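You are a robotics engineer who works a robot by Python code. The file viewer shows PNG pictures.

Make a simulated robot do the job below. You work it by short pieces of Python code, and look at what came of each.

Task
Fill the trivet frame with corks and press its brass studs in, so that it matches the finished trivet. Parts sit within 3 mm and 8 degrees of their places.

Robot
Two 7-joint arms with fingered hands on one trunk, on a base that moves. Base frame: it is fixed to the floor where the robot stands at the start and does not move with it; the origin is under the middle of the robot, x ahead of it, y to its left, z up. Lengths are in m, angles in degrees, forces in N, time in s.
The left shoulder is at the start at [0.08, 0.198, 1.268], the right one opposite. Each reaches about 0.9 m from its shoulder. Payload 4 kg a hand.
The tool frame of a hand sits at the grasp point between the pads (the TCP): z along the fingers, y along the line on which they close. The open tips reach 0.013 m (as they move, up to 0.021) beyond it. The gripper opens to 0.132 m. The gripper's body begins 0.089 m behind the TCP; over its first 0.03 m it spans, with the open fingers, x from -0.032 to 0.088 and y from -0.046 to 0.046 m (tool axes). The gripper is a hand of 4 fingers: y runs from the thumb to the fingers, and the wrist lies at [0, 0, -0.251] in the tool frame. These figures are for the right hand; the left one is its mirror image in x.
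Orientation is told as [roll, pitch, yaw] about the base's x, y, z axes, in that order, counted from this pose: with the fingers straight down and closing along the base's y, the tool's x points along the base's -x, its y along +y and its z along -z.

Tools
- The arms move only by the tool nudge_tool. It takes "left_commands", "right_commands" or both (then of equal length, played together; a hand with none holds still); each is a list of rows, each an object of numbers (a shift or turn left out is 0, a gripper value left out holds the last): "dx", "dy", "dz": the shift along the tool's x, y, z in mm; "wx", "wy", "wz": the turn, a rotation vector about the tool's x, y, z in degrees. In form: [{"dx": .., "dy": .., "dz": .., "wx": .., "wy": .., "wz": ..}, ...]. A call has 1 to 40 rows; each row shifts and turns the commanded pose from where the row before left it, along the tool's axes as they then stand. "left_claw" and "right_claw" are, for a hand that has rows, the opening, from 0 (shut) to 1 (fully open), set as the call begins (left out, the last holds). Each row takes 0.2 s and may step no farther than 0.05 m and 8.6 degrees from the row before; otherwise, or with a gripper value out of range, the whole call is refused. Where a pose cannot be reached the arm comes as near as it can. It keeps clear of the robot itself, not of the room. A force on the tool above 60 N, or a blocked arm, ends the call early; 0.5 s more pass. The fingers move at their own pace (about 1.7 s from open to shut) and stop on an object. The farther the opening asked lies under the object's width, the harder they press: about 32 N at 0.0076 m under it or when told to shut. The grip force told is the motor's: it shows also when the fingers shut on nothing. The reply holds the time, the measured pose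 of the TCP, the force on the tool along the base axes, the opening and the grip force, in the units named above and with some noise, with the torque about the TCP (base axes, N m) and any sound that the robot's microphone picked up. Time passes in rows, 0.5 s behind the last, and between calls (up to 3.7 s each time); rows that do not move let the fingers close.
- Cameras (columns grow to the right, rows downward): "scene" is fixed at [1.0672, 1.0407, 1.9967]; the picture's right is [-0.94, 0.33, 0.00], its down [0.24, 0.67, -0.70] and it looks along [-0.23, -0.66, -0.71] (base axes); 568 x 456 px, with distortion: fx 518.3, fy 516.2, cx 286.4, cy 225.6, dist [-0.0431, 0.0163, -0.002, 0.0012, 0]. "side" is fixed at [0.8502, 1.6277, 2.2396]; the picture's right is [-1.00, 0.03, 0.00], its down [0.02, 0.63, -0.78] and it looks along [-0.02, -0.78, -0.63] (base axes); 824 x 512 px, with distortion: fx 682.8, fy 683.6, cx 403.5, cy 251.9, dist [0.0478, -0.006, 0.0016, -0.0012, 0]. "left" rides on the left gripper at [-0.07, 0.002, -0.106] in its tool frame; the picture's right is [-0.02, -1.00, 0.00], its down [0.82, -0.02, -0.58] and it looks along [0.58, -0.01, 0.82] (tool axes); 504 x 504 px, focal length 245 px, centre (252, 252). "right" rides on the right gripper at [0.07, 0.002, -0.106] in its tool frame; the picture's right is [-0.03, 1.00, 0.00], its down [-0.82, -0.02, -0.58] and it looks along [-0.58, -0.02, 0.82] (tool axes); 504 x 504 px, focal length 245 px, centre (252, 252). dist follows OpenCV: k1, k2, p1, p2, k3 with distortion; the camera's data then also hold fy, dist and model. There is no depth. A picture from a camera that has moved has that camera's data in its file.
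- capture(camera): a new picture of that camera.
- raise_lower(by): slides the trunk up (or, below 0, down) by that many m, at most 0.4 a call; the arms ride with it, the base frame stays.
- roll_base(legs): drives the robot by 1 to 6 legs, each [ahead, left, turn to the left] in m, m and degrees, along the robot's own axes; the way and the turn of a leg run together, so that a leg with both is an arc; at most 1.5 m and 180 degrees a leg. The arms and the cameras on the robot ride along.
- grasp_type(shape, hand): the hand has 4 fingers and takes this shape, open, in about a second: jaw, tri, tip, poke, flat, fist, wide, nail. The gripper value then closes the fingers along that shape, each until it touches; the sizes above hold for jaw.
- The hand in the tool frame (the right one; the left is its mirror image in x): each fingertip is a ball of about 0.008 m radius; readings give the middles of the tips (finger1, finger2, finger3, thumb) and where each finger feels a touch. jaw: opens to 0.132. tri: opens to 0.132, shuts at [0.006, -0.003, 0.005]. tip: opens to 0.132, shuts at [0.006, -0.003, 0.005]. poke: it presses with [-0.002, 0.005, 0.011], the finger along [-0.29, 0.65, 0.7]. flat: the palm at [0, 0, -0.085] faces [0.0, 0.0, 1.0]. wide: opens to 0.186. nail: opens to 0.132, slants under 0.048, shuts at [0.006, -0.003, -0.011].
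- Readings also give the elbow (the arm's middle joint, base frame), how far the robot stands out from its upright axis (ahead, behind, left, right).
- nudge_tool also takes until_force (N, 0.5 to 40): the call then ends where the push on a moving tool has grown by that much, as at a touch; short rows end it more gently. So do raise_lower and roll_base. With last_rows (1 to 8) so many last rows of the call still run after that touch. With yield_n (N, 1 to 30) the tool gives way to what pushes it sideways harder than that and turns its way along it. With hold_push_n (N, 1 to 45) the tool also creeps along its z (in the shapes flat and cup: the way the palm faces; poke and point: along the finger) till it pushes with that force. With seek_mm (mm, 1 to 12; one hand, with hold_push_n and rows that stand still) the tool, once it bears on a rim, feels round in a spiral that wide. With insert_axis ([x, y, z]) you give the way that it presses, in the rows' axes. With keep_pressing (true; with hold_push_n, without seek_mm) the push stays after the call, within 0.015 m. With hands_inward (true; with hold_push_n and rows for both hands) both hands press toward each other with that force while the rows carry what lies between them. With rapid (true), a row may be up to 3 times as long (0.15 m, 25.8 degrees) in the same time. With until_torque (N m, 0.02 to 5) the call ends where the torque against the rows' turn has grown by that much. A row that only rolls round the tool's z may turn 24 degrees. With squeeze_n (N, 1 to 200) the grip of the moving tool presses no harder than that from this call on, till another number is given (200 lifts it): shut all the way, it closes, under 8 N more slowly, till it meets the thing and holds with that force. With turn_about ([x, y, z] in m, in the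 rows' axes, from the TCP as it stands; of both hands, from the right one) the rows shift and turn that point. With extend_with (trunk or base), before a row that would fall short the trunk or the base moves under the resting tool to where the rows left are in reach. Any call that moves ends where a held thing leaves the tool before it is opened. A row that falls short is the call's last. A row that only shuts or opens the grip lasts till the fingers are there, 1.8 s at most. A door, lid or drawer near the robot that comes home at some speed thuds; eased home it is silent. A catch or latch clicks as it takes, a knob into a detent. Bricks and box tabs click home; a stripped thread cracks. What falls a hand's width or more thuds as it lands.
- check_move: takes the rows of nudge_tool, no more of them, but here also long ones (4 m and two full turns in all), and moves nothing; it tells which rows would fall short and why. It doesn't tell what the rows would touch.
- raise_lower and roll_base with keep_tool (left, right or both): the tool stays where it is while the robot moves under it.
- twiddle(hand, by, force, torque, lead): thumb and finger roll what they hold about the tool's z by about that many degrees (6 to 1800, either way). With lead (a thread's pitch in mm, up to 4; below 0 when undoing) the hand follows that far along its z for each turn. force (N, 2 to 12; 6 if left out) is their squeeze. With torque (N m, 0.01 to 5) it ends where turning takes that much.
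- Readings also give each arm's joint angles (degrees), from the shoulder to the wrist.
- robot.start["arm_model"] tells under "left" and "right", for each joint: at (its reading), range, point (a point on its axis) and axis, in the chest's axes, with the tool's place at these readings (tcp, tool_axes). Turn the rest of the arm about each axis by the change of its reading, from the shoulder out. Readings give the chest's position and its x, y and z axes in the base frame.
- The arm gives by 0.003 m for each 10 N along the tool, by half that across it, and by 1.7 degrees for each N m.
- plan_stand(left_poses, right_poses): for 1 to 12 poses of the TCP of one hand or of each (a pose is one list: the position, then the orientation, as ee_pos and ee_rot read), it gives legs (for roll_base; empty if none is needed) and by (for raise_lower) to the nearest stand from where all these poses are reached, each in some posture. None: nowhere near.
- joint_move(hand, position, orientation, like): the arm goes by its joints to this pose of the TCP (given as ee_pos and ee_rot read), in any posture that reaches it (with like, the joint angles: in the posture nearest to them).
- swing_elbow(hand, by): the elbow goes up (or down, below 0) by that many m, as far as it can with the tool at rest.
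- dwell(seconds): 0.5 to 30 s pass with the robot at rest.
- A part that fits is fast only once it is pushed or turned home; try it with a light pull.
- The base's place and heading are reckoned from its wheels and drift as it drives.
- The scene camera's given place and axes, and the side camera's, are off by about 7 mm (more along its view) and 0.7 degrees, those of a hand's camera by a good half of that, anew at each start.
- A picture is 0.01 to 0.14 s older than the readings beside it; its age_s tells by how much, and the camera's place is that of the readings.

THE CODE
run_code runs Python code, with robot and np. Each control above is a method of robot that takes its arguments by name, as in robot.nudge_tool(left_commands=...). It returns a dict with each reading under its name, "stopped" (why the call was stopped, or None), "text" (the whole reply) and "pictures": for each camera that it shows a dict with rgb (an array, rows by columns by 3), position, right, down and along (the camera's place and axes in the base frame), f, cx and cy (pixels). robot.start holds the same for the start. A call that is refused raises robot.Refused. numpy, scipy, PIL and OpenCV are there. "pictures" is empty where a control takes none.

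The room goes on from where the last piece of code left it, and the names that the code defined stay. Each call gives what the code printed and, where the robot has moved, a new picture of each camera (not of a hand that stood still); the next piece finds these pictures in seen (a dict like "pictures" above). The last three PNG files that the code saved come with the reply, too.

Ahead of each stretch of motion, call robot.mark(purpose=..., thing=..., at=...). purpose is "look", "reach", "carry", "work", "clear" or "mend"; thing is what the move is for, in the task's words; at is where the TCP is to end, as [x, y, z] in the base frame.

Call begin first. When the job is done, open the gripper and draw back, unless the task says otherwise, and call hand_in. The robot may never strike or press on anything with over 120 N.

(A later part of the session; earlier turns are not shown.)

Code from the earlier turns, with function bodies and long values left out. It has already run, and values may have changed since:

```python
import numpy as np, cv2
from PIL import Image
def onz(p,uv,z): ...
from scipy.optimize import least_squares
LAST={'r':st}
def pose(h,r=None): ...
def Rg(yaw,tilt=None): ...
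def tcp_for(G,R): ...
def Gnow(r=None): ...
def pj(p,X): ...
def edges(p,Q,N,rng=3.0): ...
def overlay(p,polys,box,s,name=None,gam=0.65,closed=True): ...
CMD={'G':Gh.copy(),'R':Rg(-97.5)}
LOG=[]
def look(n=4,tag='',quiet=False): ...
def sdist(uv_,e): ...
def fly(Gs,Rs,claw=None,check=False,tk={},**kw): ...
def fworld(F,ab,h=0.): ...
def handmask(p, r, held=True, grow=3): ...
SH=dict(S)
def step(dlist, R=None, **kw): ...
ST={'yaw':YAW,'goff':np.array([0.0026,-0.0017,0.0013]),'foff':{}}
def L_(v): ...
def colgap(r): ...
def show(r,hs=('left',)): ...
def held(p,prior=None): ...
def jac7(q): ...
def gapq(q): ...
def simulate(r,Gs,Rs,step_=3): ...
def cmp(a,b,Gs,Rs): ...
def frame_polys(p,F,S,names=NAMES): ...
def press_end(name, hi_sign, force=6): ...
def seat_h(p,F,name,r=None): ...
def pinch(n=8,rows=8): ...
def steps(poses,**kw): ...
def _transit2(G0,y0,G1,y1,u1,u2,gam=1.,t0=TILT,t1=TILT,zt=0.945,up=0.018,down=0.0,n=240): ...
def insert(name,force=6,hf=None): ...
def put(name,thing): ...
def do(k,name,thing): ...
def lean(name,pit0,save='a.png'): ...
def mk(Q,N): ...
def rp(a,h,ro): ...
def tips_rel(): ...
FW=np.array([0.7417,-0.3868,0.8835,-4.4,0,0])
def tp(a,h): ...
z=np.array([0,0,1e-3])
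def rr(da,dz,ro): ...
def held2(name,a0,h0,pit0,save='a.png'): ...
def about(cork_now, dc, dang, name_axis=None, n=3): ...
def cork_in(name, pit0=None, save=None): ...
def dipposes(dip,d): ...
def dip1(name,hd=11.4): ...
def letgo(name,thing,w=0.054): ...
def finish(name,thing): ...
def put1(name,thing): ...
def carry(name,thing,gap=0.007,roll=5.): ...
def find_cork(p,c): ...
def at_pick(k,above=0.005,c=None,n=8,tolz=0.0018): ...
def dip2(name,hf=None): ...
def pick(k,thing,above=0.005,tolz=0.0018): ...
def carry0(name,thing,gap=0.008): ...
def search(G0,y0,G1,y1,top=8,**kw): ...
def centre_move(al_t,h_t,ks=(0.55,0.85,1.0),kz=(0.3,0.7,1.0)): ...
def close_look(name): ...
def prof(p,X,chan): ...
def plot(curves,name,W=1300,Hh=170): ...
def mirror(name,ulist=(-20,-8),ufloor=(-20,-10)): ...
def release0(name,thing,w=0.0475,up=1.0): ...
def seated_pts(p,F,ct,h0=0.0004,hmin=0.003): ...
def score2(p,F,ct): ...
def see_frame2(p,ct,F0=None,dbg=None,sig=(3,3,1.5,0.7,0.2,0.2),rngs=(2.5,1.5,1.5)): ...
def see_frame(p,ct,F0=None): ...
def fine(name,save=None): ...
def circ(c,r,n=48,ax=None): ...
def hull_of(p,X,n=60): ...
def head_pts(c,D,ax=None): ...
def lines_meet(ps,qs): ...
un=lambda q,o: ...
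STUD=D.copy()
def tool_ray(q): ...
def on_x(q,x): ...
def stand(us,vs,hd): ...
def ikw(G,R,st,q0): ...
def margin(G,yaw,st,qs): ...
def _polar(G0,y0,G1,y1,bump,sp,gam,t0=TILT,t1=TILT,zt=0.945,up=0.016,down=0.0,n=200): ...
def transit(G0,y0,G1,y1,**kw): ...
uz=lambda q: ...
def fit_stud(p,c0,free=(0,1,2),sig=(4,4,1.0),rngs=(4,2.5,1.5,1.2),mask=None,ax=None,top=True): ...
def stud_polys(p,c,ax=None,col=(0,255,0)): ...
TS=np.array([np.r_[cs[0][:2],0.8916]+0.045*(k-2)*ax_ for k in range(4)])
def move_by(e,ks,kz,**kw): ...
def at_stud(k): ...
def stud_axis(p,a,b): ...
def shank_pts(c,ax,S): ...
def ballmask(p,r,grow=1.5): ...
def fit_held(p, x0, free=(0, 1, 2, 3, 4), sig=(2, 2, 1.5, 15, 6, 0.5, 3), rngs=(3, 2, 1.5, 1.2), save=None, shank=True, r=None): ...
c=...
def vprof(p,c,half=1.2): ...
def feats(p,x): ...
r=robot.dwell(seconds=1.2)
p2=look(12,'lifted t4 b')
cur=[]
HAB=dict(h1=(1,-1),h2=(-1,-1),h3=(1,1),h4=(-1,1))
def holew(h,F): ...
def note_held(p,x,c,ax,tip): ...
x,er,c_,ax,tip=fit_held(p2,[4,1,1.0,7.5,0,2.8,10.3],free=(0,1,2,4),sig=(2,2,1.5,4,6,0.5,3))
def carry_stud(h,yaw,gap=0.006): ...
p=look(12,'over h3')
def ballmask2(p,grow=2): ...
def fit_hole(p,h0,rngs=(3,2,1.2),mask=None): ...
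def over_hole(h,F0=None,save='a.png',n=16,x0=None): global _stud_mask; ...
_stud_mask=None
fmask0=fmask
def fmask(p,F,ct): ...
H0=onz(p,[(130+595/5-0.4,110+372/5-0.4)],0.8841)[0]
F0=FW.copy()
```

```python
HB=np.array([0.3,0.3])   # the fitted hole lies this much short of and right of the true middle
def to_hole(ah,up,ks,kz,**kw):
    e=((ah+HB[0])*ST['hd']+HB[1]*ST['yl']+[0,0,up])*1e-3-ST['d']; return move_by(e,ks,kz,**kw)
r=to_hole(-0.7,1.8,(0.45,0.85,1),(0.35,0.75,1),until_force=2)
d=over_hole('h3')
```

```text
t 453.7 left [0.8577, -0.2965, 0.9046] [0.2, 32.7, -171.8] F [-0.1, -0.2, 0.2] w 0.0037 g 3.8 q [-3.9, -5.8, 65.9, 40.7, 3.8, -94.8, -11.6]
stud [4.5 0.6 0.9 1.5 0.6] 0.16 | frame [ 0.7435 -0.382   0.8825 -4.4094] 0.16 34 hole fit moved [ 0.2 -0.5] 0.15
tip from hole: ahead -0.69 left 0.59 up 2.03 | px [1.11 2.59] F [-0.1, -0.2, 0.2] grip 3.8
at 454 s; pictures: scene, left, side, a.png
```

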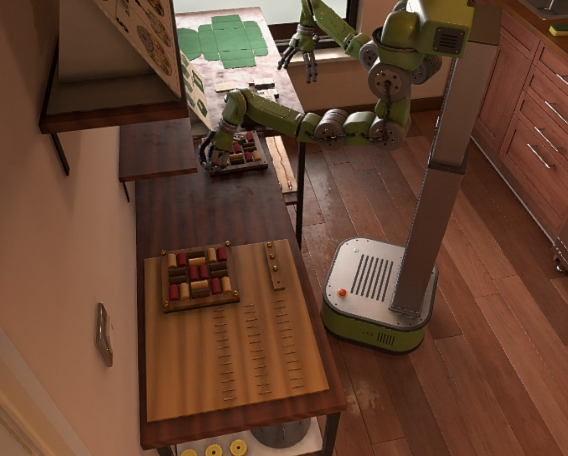

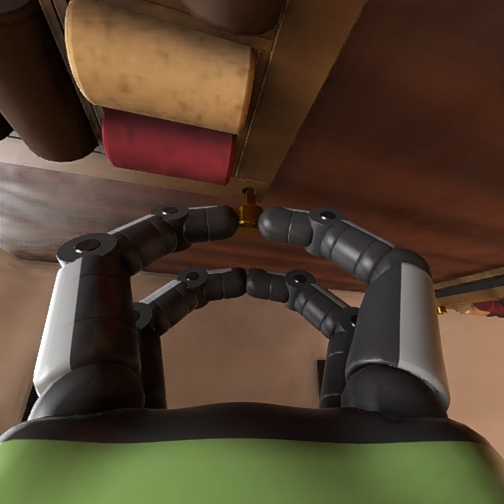

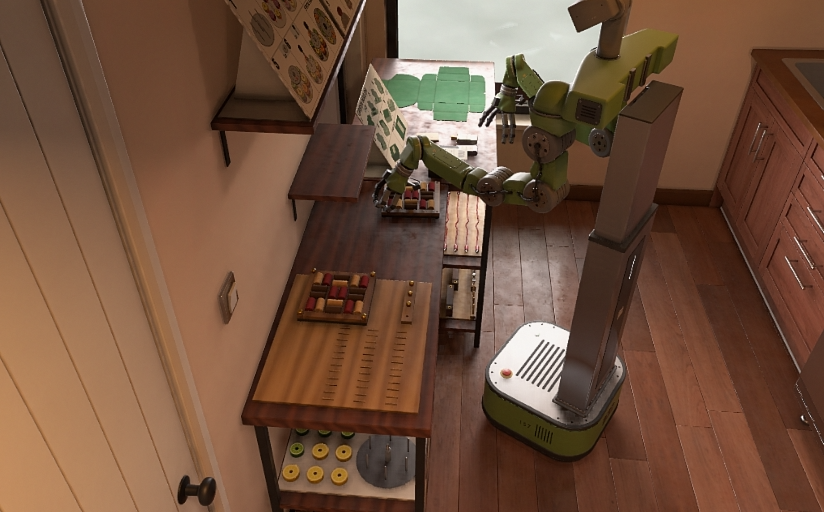

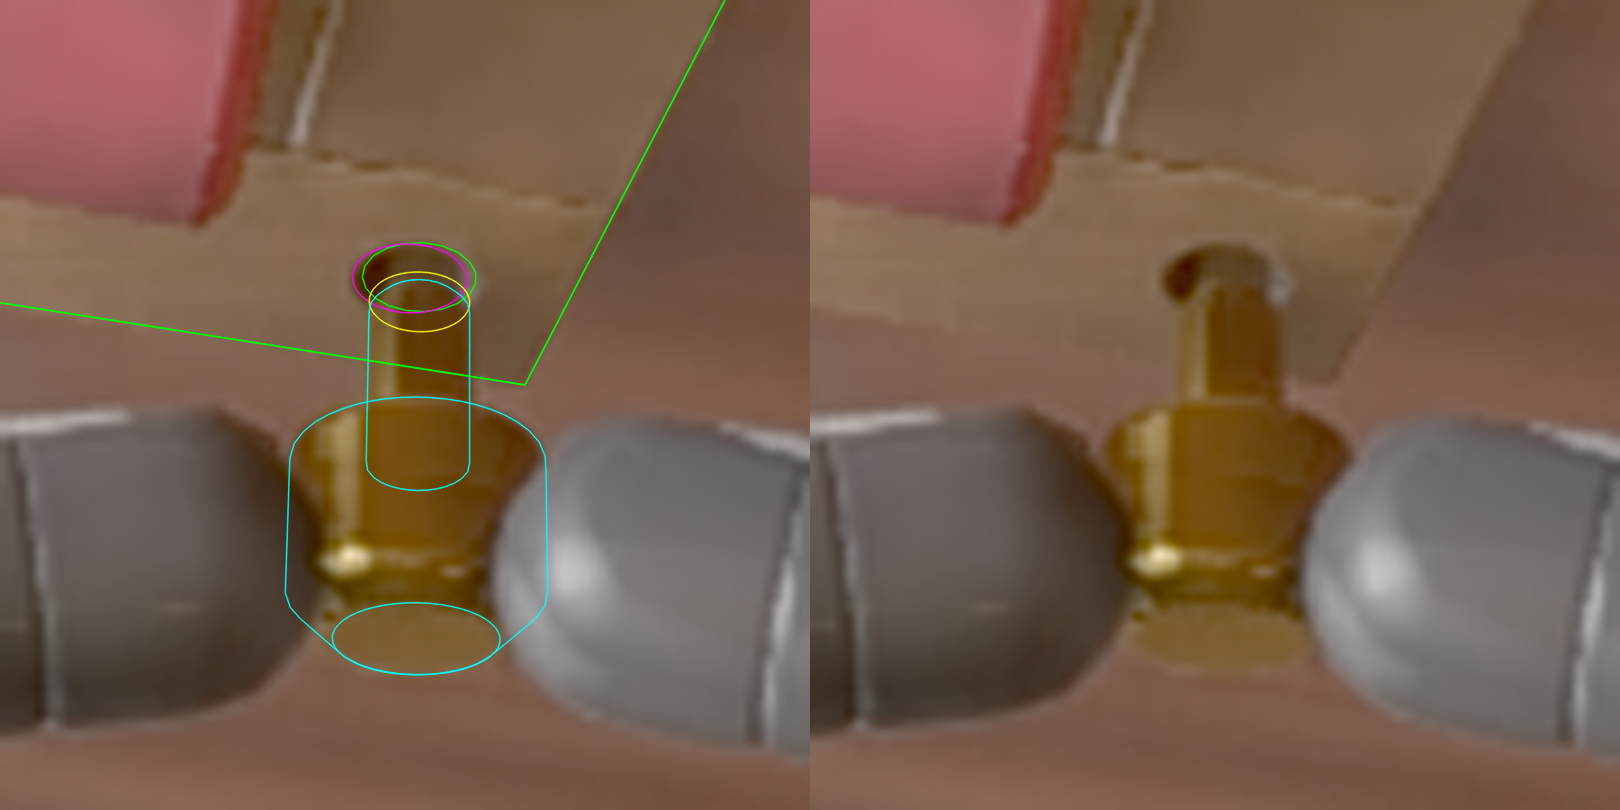

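```python
hd=ST['hd']*1e-3
r=step([0.6*hd-0.8*z,0.3*hd-1.0*z,-1.0*z,-1.0*z,-1.0*z,-1.0*z],until_force=2)
d=over_hole('h3'); print(r['left_fingertips'],r.get('left_touch'))
```

```text
t 455.3 left [0.8591, -0.2969, 0.8983] [0.2, 32.7, -171.8] F [-0.1, -0.9, 1.0] w 0.0038 g 3.7 q [-3.7, -5.4, 65.0, 40.4, 3.3, -93.6, -11.9]
stud [4.2 0.5 1.1 6.3 0.5] 0.17 | frame [ 0.7437 -0.3824  0.8823 -4.4755] 0.11 28 hole fit moved [0. 0.] 0.0
tip from hole: ahead -1.40 left -0.10 up -3.22 | px [-0.03 -7.17] F [-0.1, -0.9, 1.0] grip 3.7
[[-0.0183, 0.0118, -0.0105], [0.0179, 0.0062, -0.0108], [0.0183, -0.006, -0.0113], [-0.0188, -0.0122, -0.011]] [[-0.0166, 0.0059, -0.0076], None, None, [-0.0172, -0.008, -0.0091]]
at 455 s; pictures: scene, left, side, a.png
```

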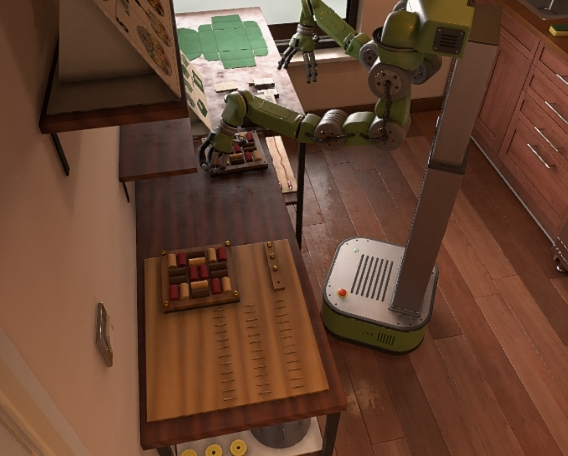

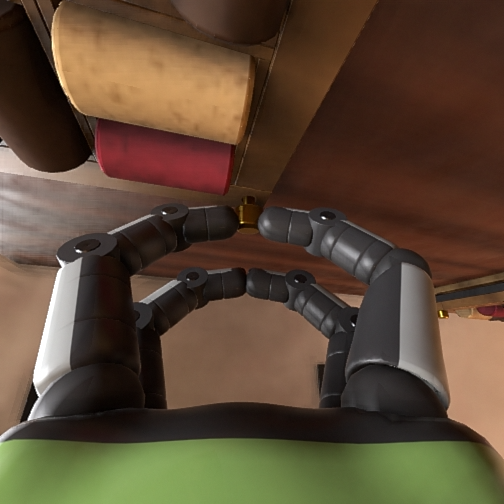

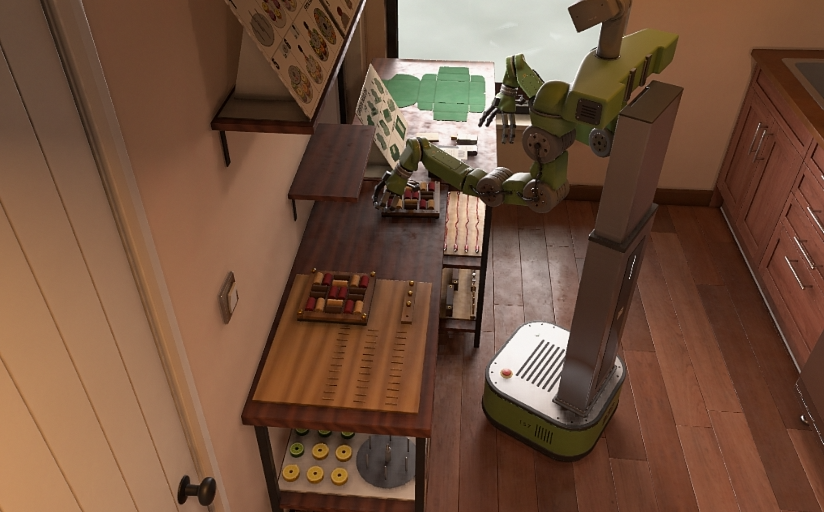

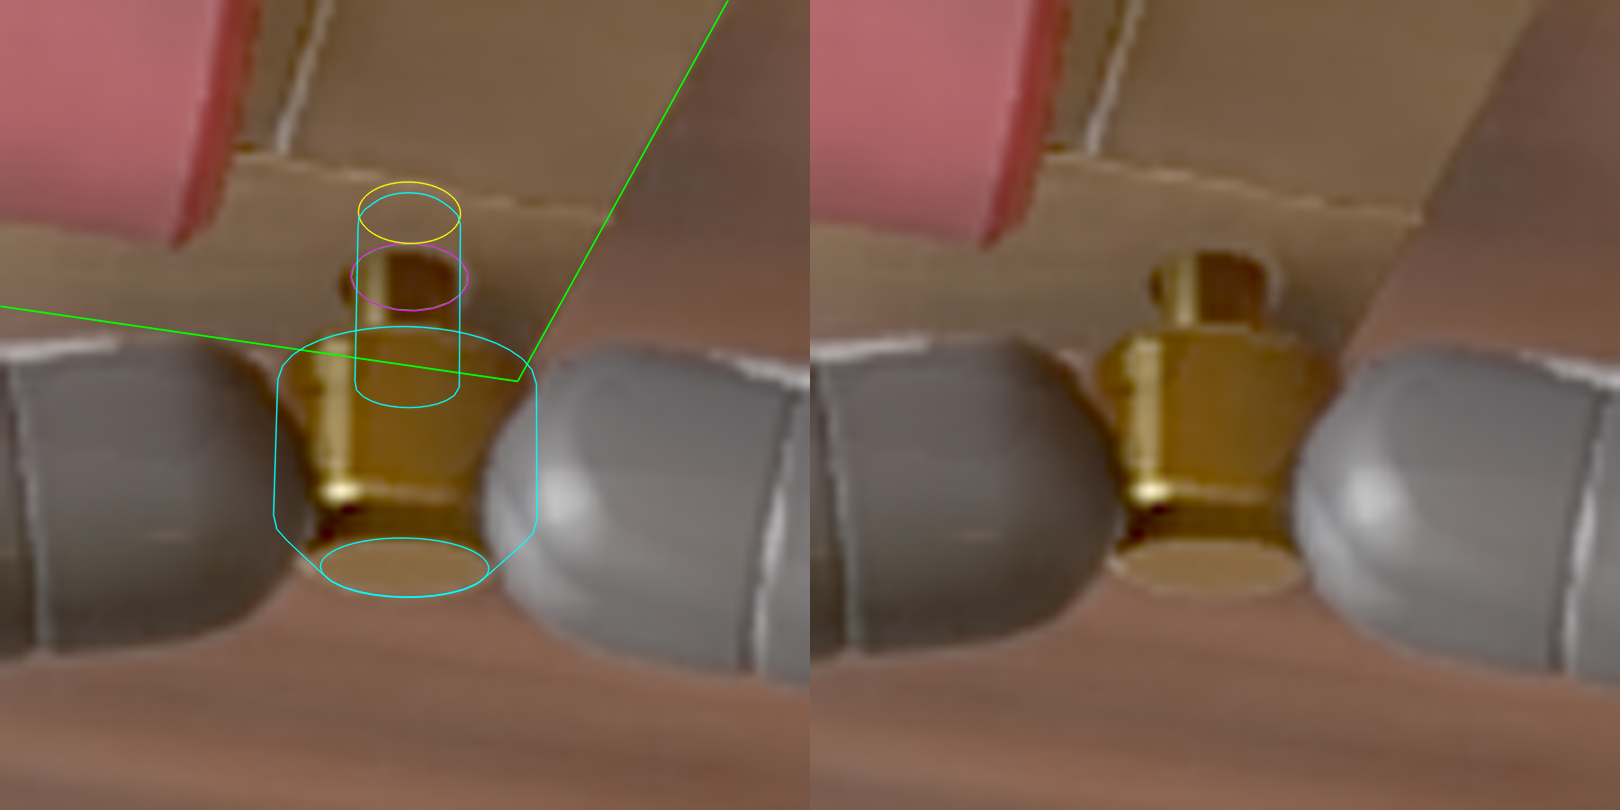

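```python
robot.mark(purpose='work',thing='brass stud',at=L_(pose('left')[0]-6*z))
r=step([-0.9*hd-0.5*z,-0.4*hd-0.9*z]+[-1.0*z]*7,until_force=3.5)
d=over_hole('h3'); print(r['left_fingertips'],r.get('left_touch'))
```

```text
t 457.7 STOPPED stopped in row 9 (left hand): the force on the tool changed by as much as was asked; the commanded pose now lies on the row's line, as far along as the tool got left [0.8563, -0.2961, 0.8942] [0.2, 32.7, -171.9] F [-1.6, -1.9, -0.8] w 0.0038 g 8.3 q [-3.9, -5.5, 64.5, 40.3, 2.9, -93.0, -11.7]
  !! heard: snap
stud [ 4.2  0.6  1.  -4.7 -2.1] 0.1 | frame [ 0.7431 -0.3819  0.8832 -4.0549] 0.1 19 hole fit moved [-0.1 -0.2] 0.07
tip from hole: ahead 1.00 left 0.91 up -8.95 | px [  2.1 -14.1] F [-1.6, -1.9, -0.8] grip 8.3
[[-0.018, 0.012, -0.0113], [0.0176, 0.0055, -0.0112], [0.0183, -0.006, -0.0113], [-0.0188, -0.0122, -0.011]] [[-0.0177, 0.0067, -0.0074], None, None, [-0.0187, -0.0074, -0.0085]]
at 458 s; pictures: scene, left, side, a.png
```

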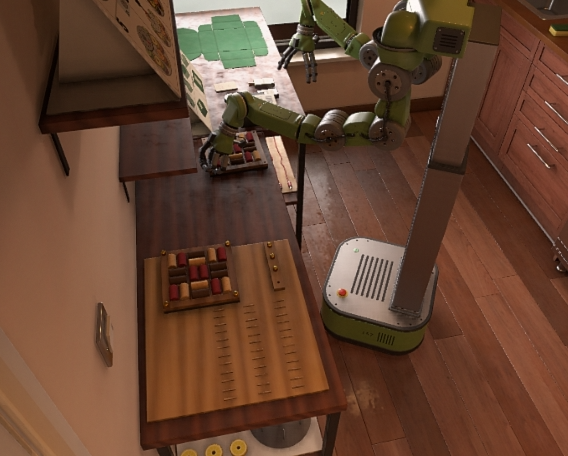

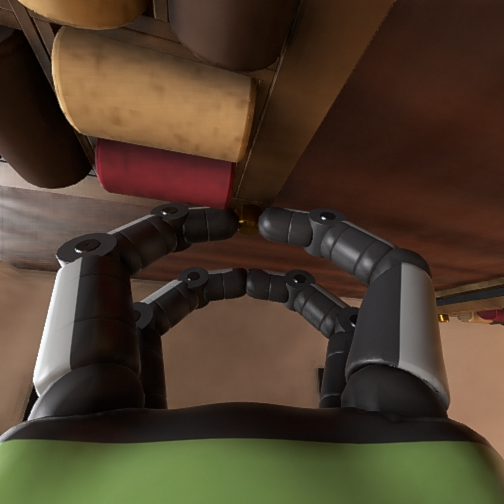

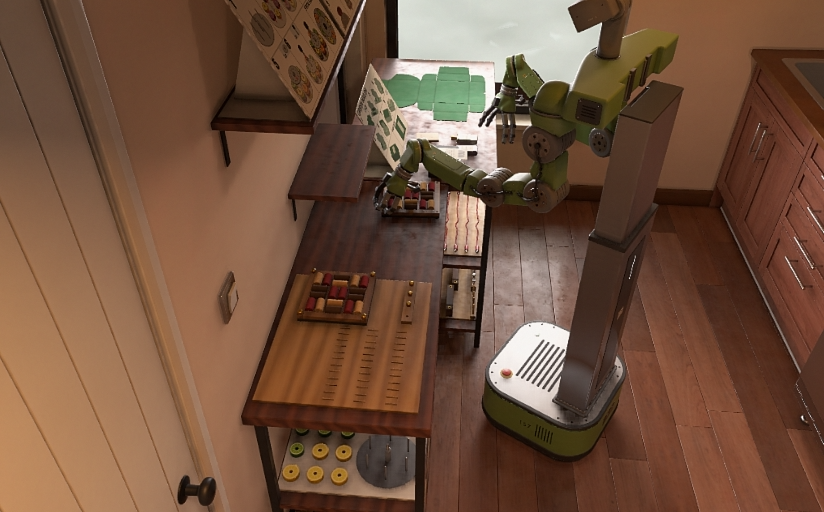

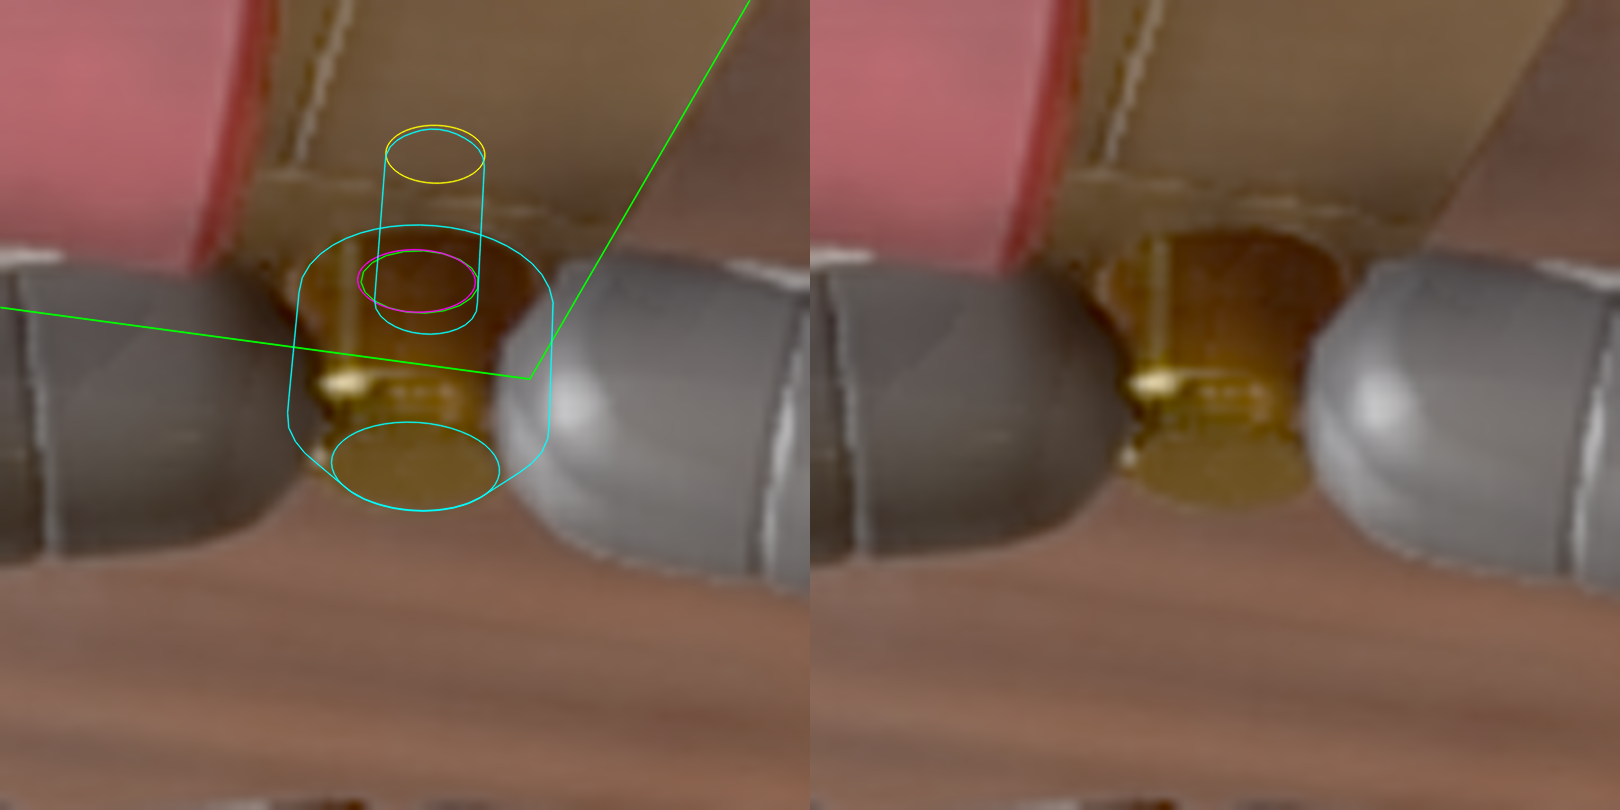

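```python
z0=pose('left')[0][2]
r=step([0.8*z]*5+[0*z,0*z],until_force=3); print('rose',round((pose('left')[0][2]-z0)*1e3,1),r['left_fingertips'],r.get('left_touch')); print(r['text'].split('\n')[-3:])
d=over_hole('h3')
```

```text
t 459.1 STOPPED stopped in row 5 (left hand): the force on the tool changed by as much as was asked; the commanded pose now lies on the row's line, as far along as the tool got left [0.8563, -0.2961, 0.8944] [0.2, 32.8, -171.9] F [-3.9, -0.5, -0.7] w 0.0036 g 7.6 q [-3.9, -5.5, 64.5, 40.3, 2.8, -92.9, -11.7]
rose 0.2 [[-0.018, 0.012, -0.0113], [0.0176, 0.0055, -0.0112], [0.0183, -0.006, -0.0113], [-0.0188, -0.0122, -0.011]] [[-0.0185, 0.0057, -0.0073], None, None, [-0.0172, -0.007, -0.008]]
['chest axes: [[0.7897, -0.6135, -0.0019], [0.6135, 0.7897, 0.0007], [0.0011, -0.0017, 1.0]]', 'stops so far: 1', "stopped in row 5 (left hand): the force on the tool changed by as much as was asked; the commanded pose now lies on the row's line, as far along as the tool got"]
stud [ 4.1  0.4  0.8 -5.2 -4.4] 0.13 | frame [ 0.7426 -0.3813  0.8835 -4.1336] 0.11 22 hole fit moved [0. 0.] 0.0
tip from hole: ahead 1.32 left 0.88 up -9.13 | px [  1.99 -14.08] F [-3.9, -0.5, -0.7] grip 7.6
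at 459 s; pictures: scene, side, a.png
```

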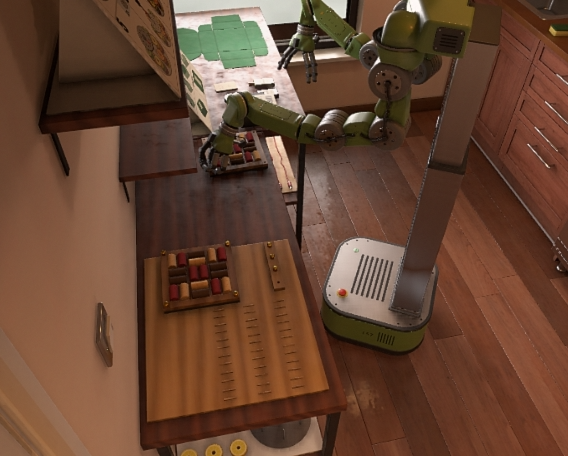

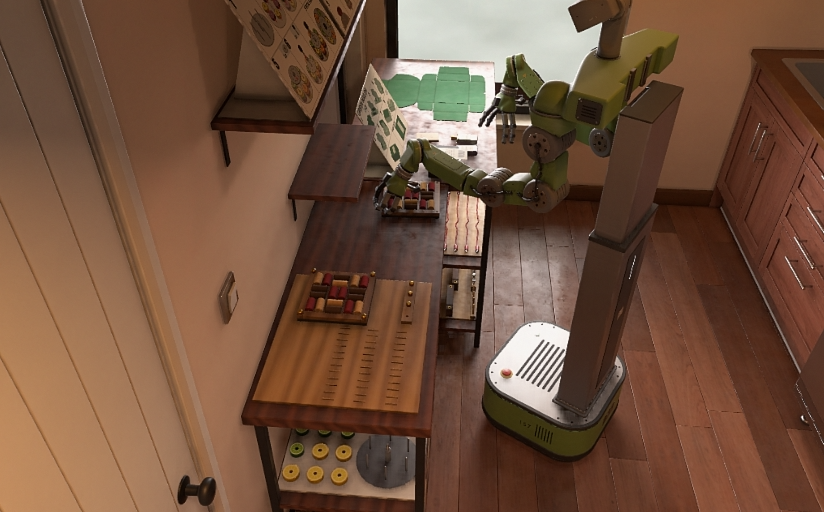

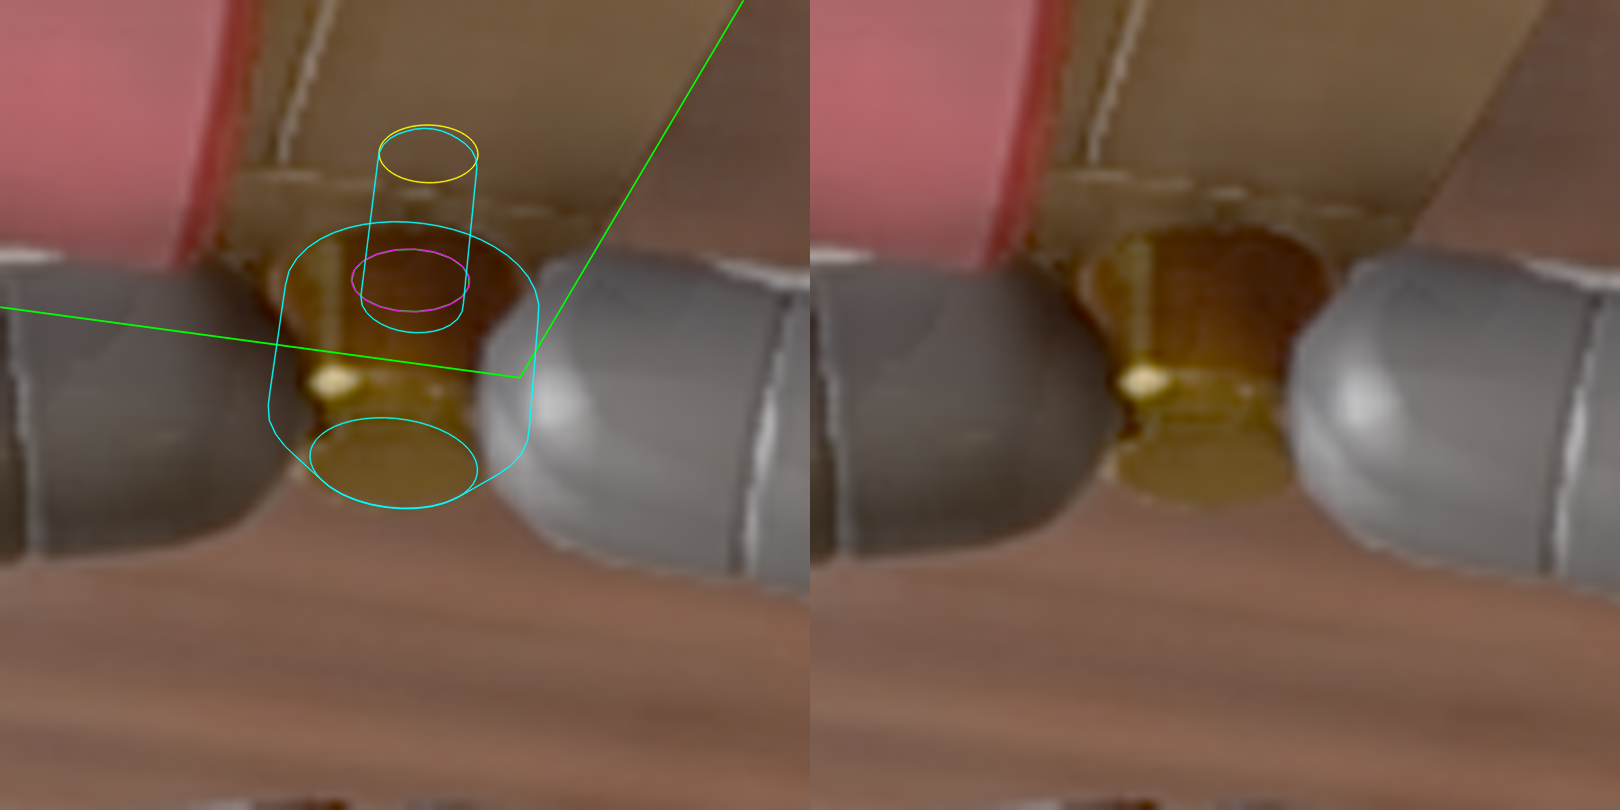

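```python
z0=pose('left')[0][2]
r=step([1.2*z]*4+[0*z,0*z,0*z]); print('rose',round((pose('left')[0][2]-z0)*1e3,1),r['left_fingertips'],r.get('left_touch')); print([l for l in r['text'].split('\n') if 'mean' in l])
d=over_hole('h3')
```

```text
t 460.5 left [0.8564, -0.2972, 0.8978] [0.1, 32.8, -171.9] F [-2.4, -0.4, -3.4] w 0.0032 g 7.9 q [-3.9, -5.6, 65.0, 40.5, 3.1, -93.6, -11.6]
rose 3.4 [[-0.018, 0.0119, -0.0095], [0.0176, 0.0055, -0.0112], [0.0183, -0.006, -0.0113], [-0.0186, -0.012, -0.0115]] [[-0.0186, 0.0055, -0.0053], None, None, [-0.0187, -0.007, -0.0048]]
['left_mean force: [-2.58, -1.42, -4.01]', 'right_mean force: [0.05, 0.27, -0.11]']
stud [ 4.1  0.4  1.  -5.4 -6.1] 0.09 | frame [ 0.743  -0.3816  0.8834 -4.087 ] 0.13 23 hole fit moved [0. 0.] 0.0
tip from hole: ahead 1.04 left 0.62 up -5.34 | px [ 1.29 -7.81] F [-2.4, -0.4, -3.4] grip 7.9
at 461 s; pictures: scene, left, side, a.png
```

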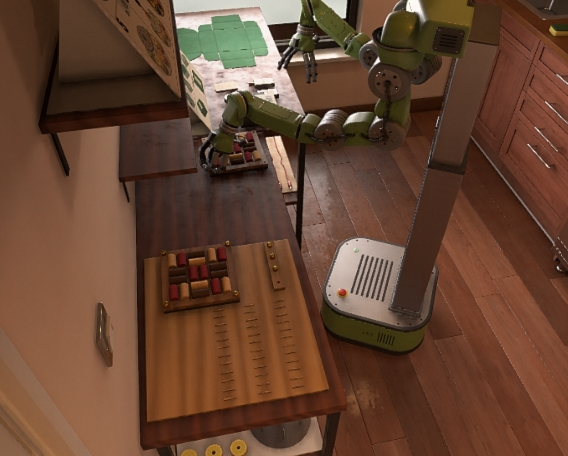

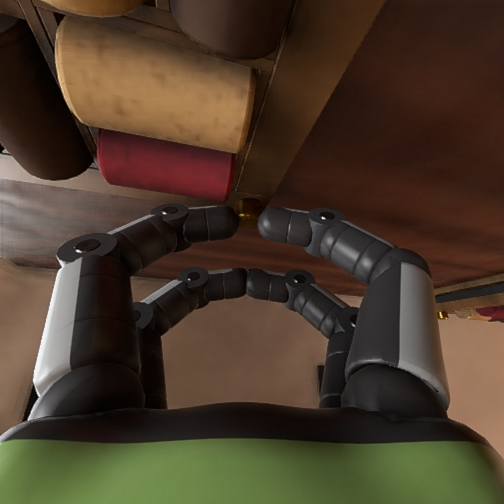

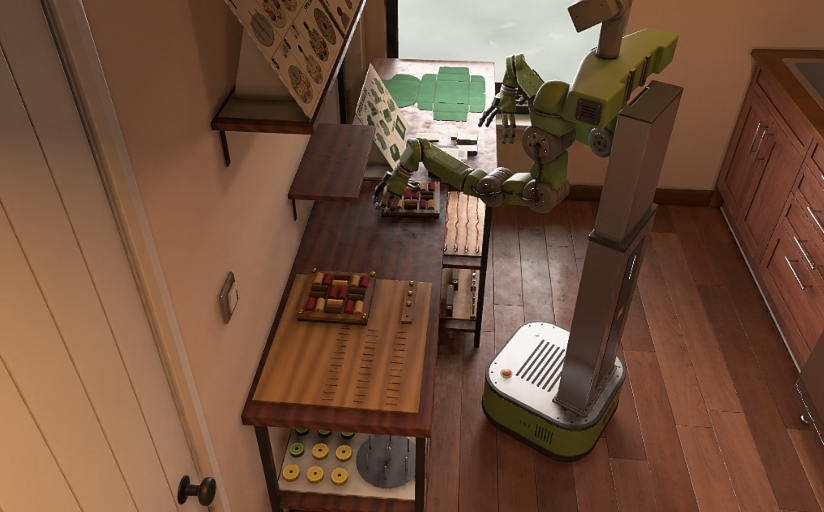

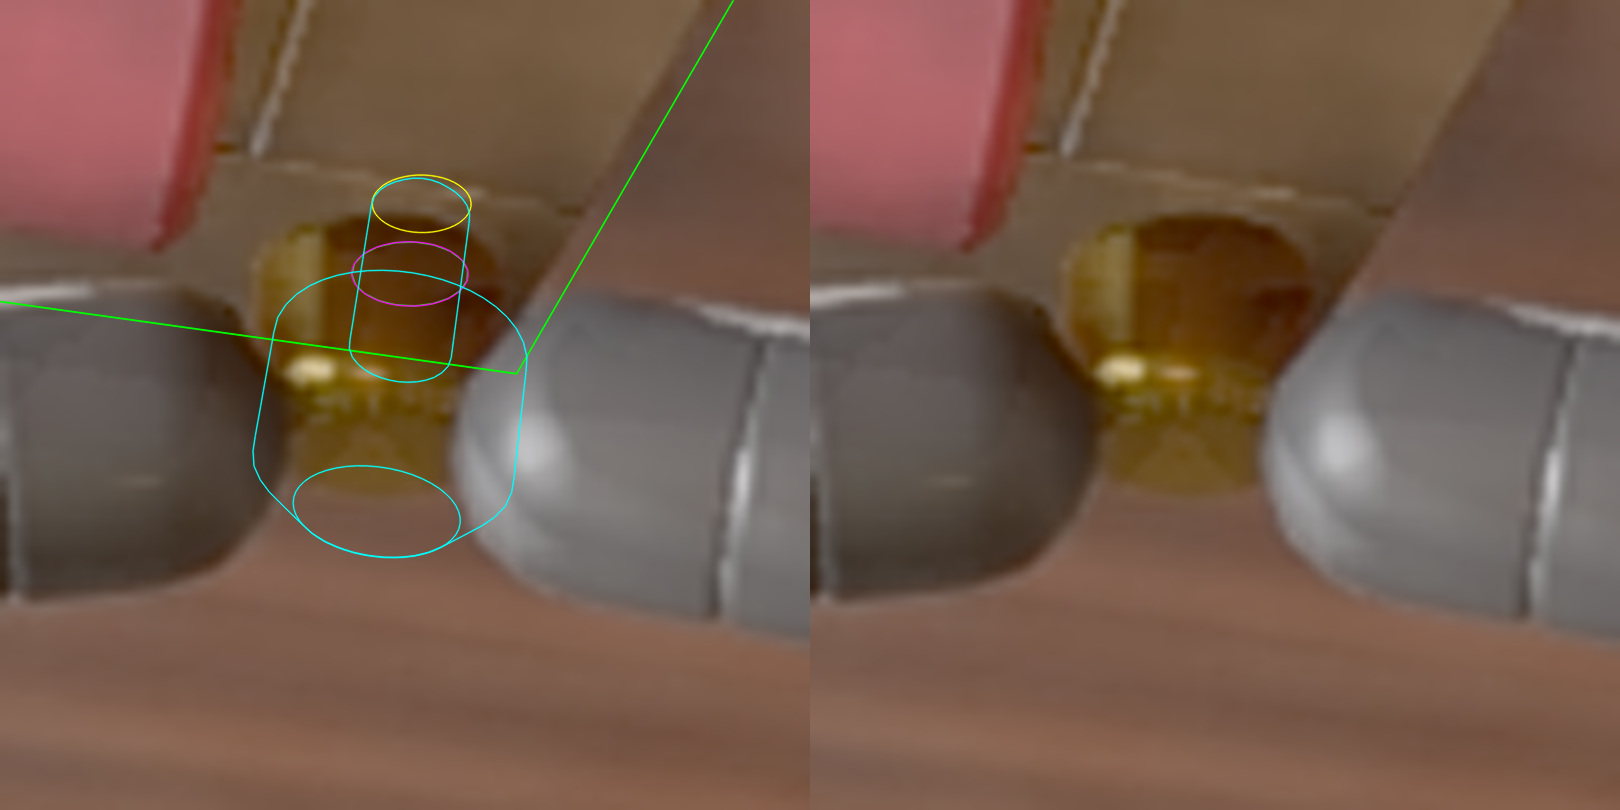

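```python
robot.mark(purpose='clear',thing='brass stud',at=L_(pose('left')[0]+8*z))
r=step([0.5*z,1.5*z,3*z,3*z],left_claw=0.026/0.132); print(r['left_fingertips'],r.get('left_touch'))
DONE=['h3']
def check_stud(h,save='a.png'):
    global _stud_mask
    p=look(16,'done '+h,quiet=True); H=holew(h,ST['F']); _stud_mask=cv2.convexHull(pj(p,head_pts(H+[0,0,STUD[3]+0.0005],STUD+[0.001,0.001,0,0.001])).round().astype(np.int32))
    F,ef,nf=see_frame2(p,None,ST['F']); H=holew(h,F); ST['F']=F
    c,er=fit_stud(p,H+[0,0,STUD[3]],sig=(0.4,0.4,3),rngs=(3,2,1.5,1.2)); print(h,'gap under the head mm %.1f'%((c[2]-H[2]-STUD[3])*1e3),'off',((c-H)[:2]*1e3).round(1),'fit',round(er,2),'frame',F[:4].round(4),round(ef,2),nf)
    q=pj(p,H); box=(q[0]-45,q[1]-35,q[0]+45,q[1]+45)
    Image.fromarray(np.hstack([overlay(p,frame_polys(p,F,SH,[])+stud_polys(p,H+[0,0,STUD[3]],None,(0,255,255)),box,9,gam=0.5),overlay(p,[],box,9,gam=0.5)])).save(save); _stud_mask=None
check_stud('h3')
```

```text
t 463.5 left [0.8584, -0.2968, 0.9072] [0.2, 32.8, -171.8] F [-0.3, -0.3, -0.2] w 0.0248 g 0.1 q [-3.9, -5.7, 66.2, 40.7, 3.9, -95.1, -11.6]
[[-0.0185, 0.0207, -0.0103], [0.0185, 0.0207, -0.0113], [0.0181, -0.0204, -0.0109], [-0.0184, -0.0211, -0.0114]] None
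h3 gap under the head mm 0.8 off [ 0.  -0.2] fit 0.16 frame [ 0.7437 -0.3819  0.882  -4.3271] 0.15 31
at 464 s; pictures: scene, left, side, a.png
```

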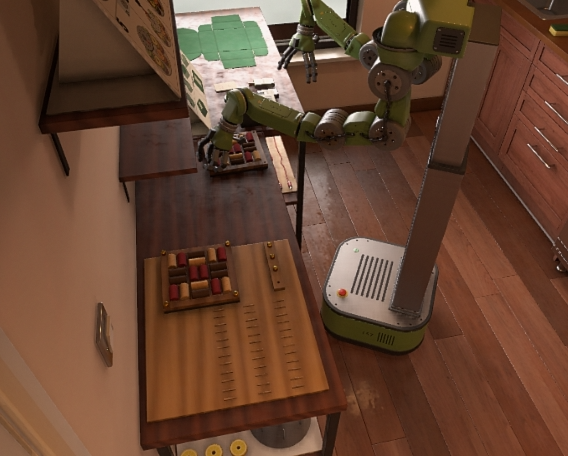

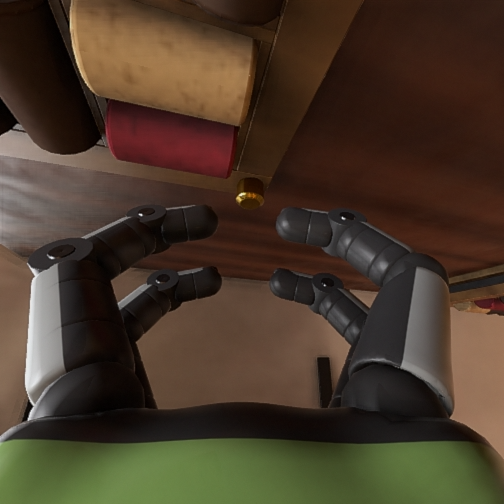

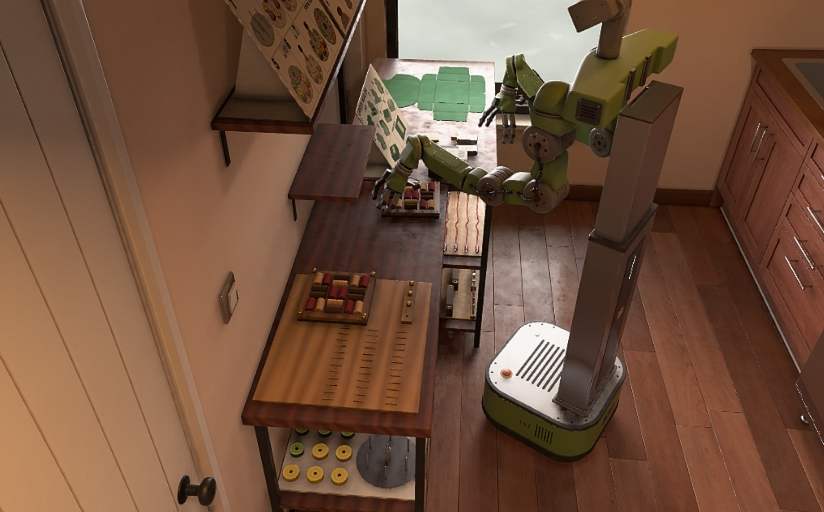

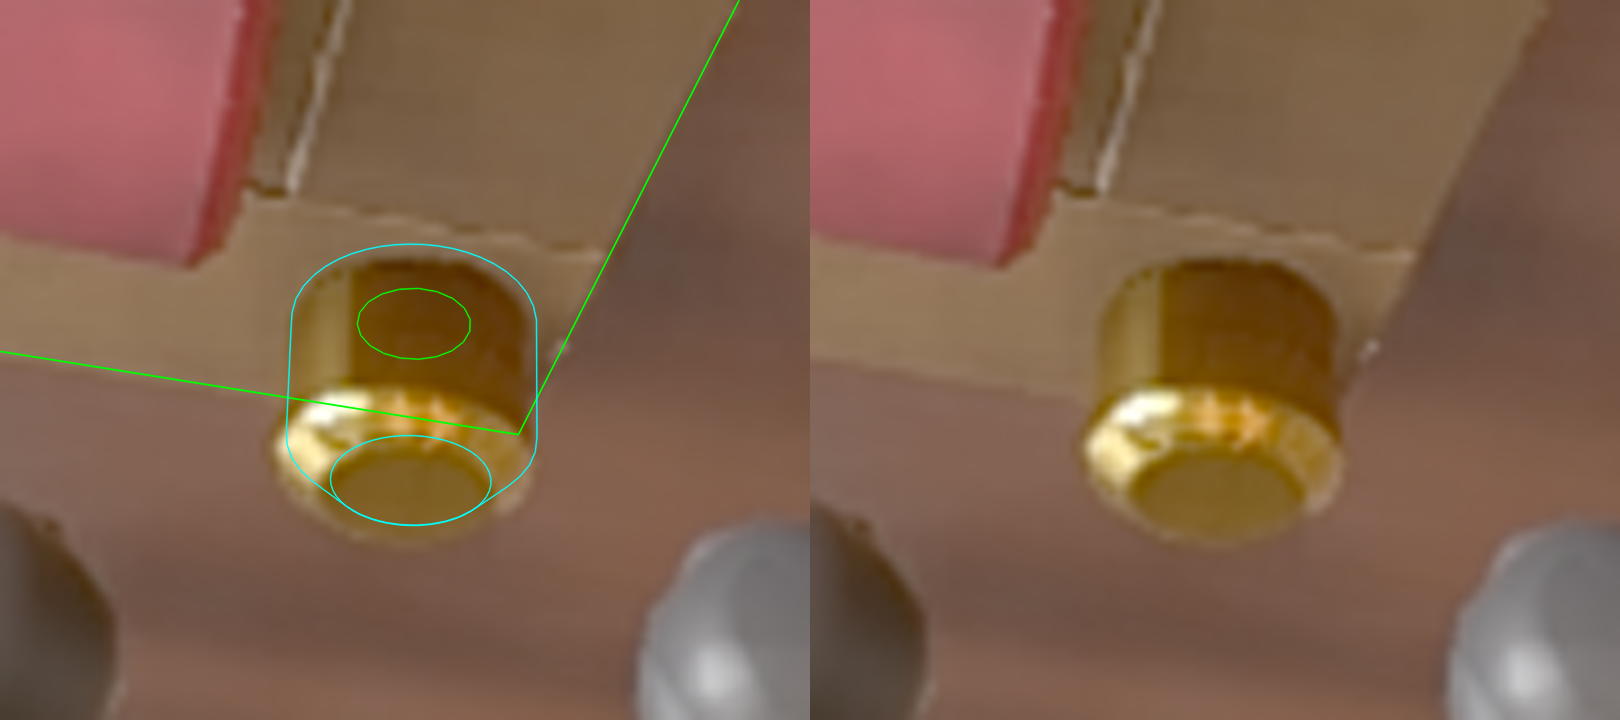

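```python
FW[:4]=[0.7428,-0.3820,0.8836,-4.45]; TS[:,:2]+=[-0.0005,-0.0012]
def go_stud(k,yaw=-98.15):
    G=TS[k]+[0,0,0.0035]-ST['rcp']; R=Rg(yaw,25); hd=R[:,0].copy(); hd[2]=0; hd/=np.linalg.norm(hd); G=G-0.001*hd
    robot.mark(purpose='reach',thing='brass stud',at=L_(tcp_for(TS[k],R)))
    Gs,Rs=transit(CMD['G'],ST['yaw'],G,yaw,t0=ST['tilt'],t1=25,up=0.004,down=0.014)
    r=fly(Gs,Rs,claw=0.026/0.132,tk=dict(dec=0.2)); ST.update(yaw=yaw,tilt=25.,hd=hd); print('column gap',round(colgap(r),3))
    c,d=at_stud(k); ST['rcp']=0.5*(ST['rcp']+Gnow()-CMD['G']); return c,d
def at_stud(k):
    p=look(8,'at stud'); best=None
    for s in(0,-0.002,0.002):
        c,er=fit_stud(p,TS[k]+s*CMD['R'][:,1],sig=(3,3,0.6))
        if best is None or er<best[1]: best=(c,er)
    c,er=best; hd=ST['hd']; d=c-p['G']; ST['er']=er
    print('stud top from pinch: ahead %.1f across %.1f up %.1f fit %.2f'%(d@hd*1e3,d@CMD['R'][:,1]*1e3,d[2]*1e3,er),c.round(4))
    overlay(p,stud_polys(p,c),(170,150,330,270),6,'a.png',gam=0.6); return c,d
ST['rcp']=np.array([0.002,0.002,-0.003])
c,d=go_stud(2)
```

```text
path: bump -0.025 at 0.33 turn 1.0 shelf gap 0.036 column gap 0.030 rows 17 J3max 84 J6max 117
t 468.0 left [0.779, 0.195, 0.8905] [0.4, 24.7, -97.9] F [-0.8, -0.1, 0.1] w 0.0248 g 0.0 q [53.0, -25.1, 80.1, 46.2, 13.2, -110.3, 10.2]
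column gap 0.032
at stud G [0.776  0.1741 0.8932] read-cmd [ 2.1  0.6 -4.9] [-0.35 -0.32  0.08]
stud top from pinch: ahead 2.5 across -1.1 up -2.2 fit 0.12 [0.7753 0.1768 0.8911]
at 468 s; pictures: scene, left, side, a.png
```

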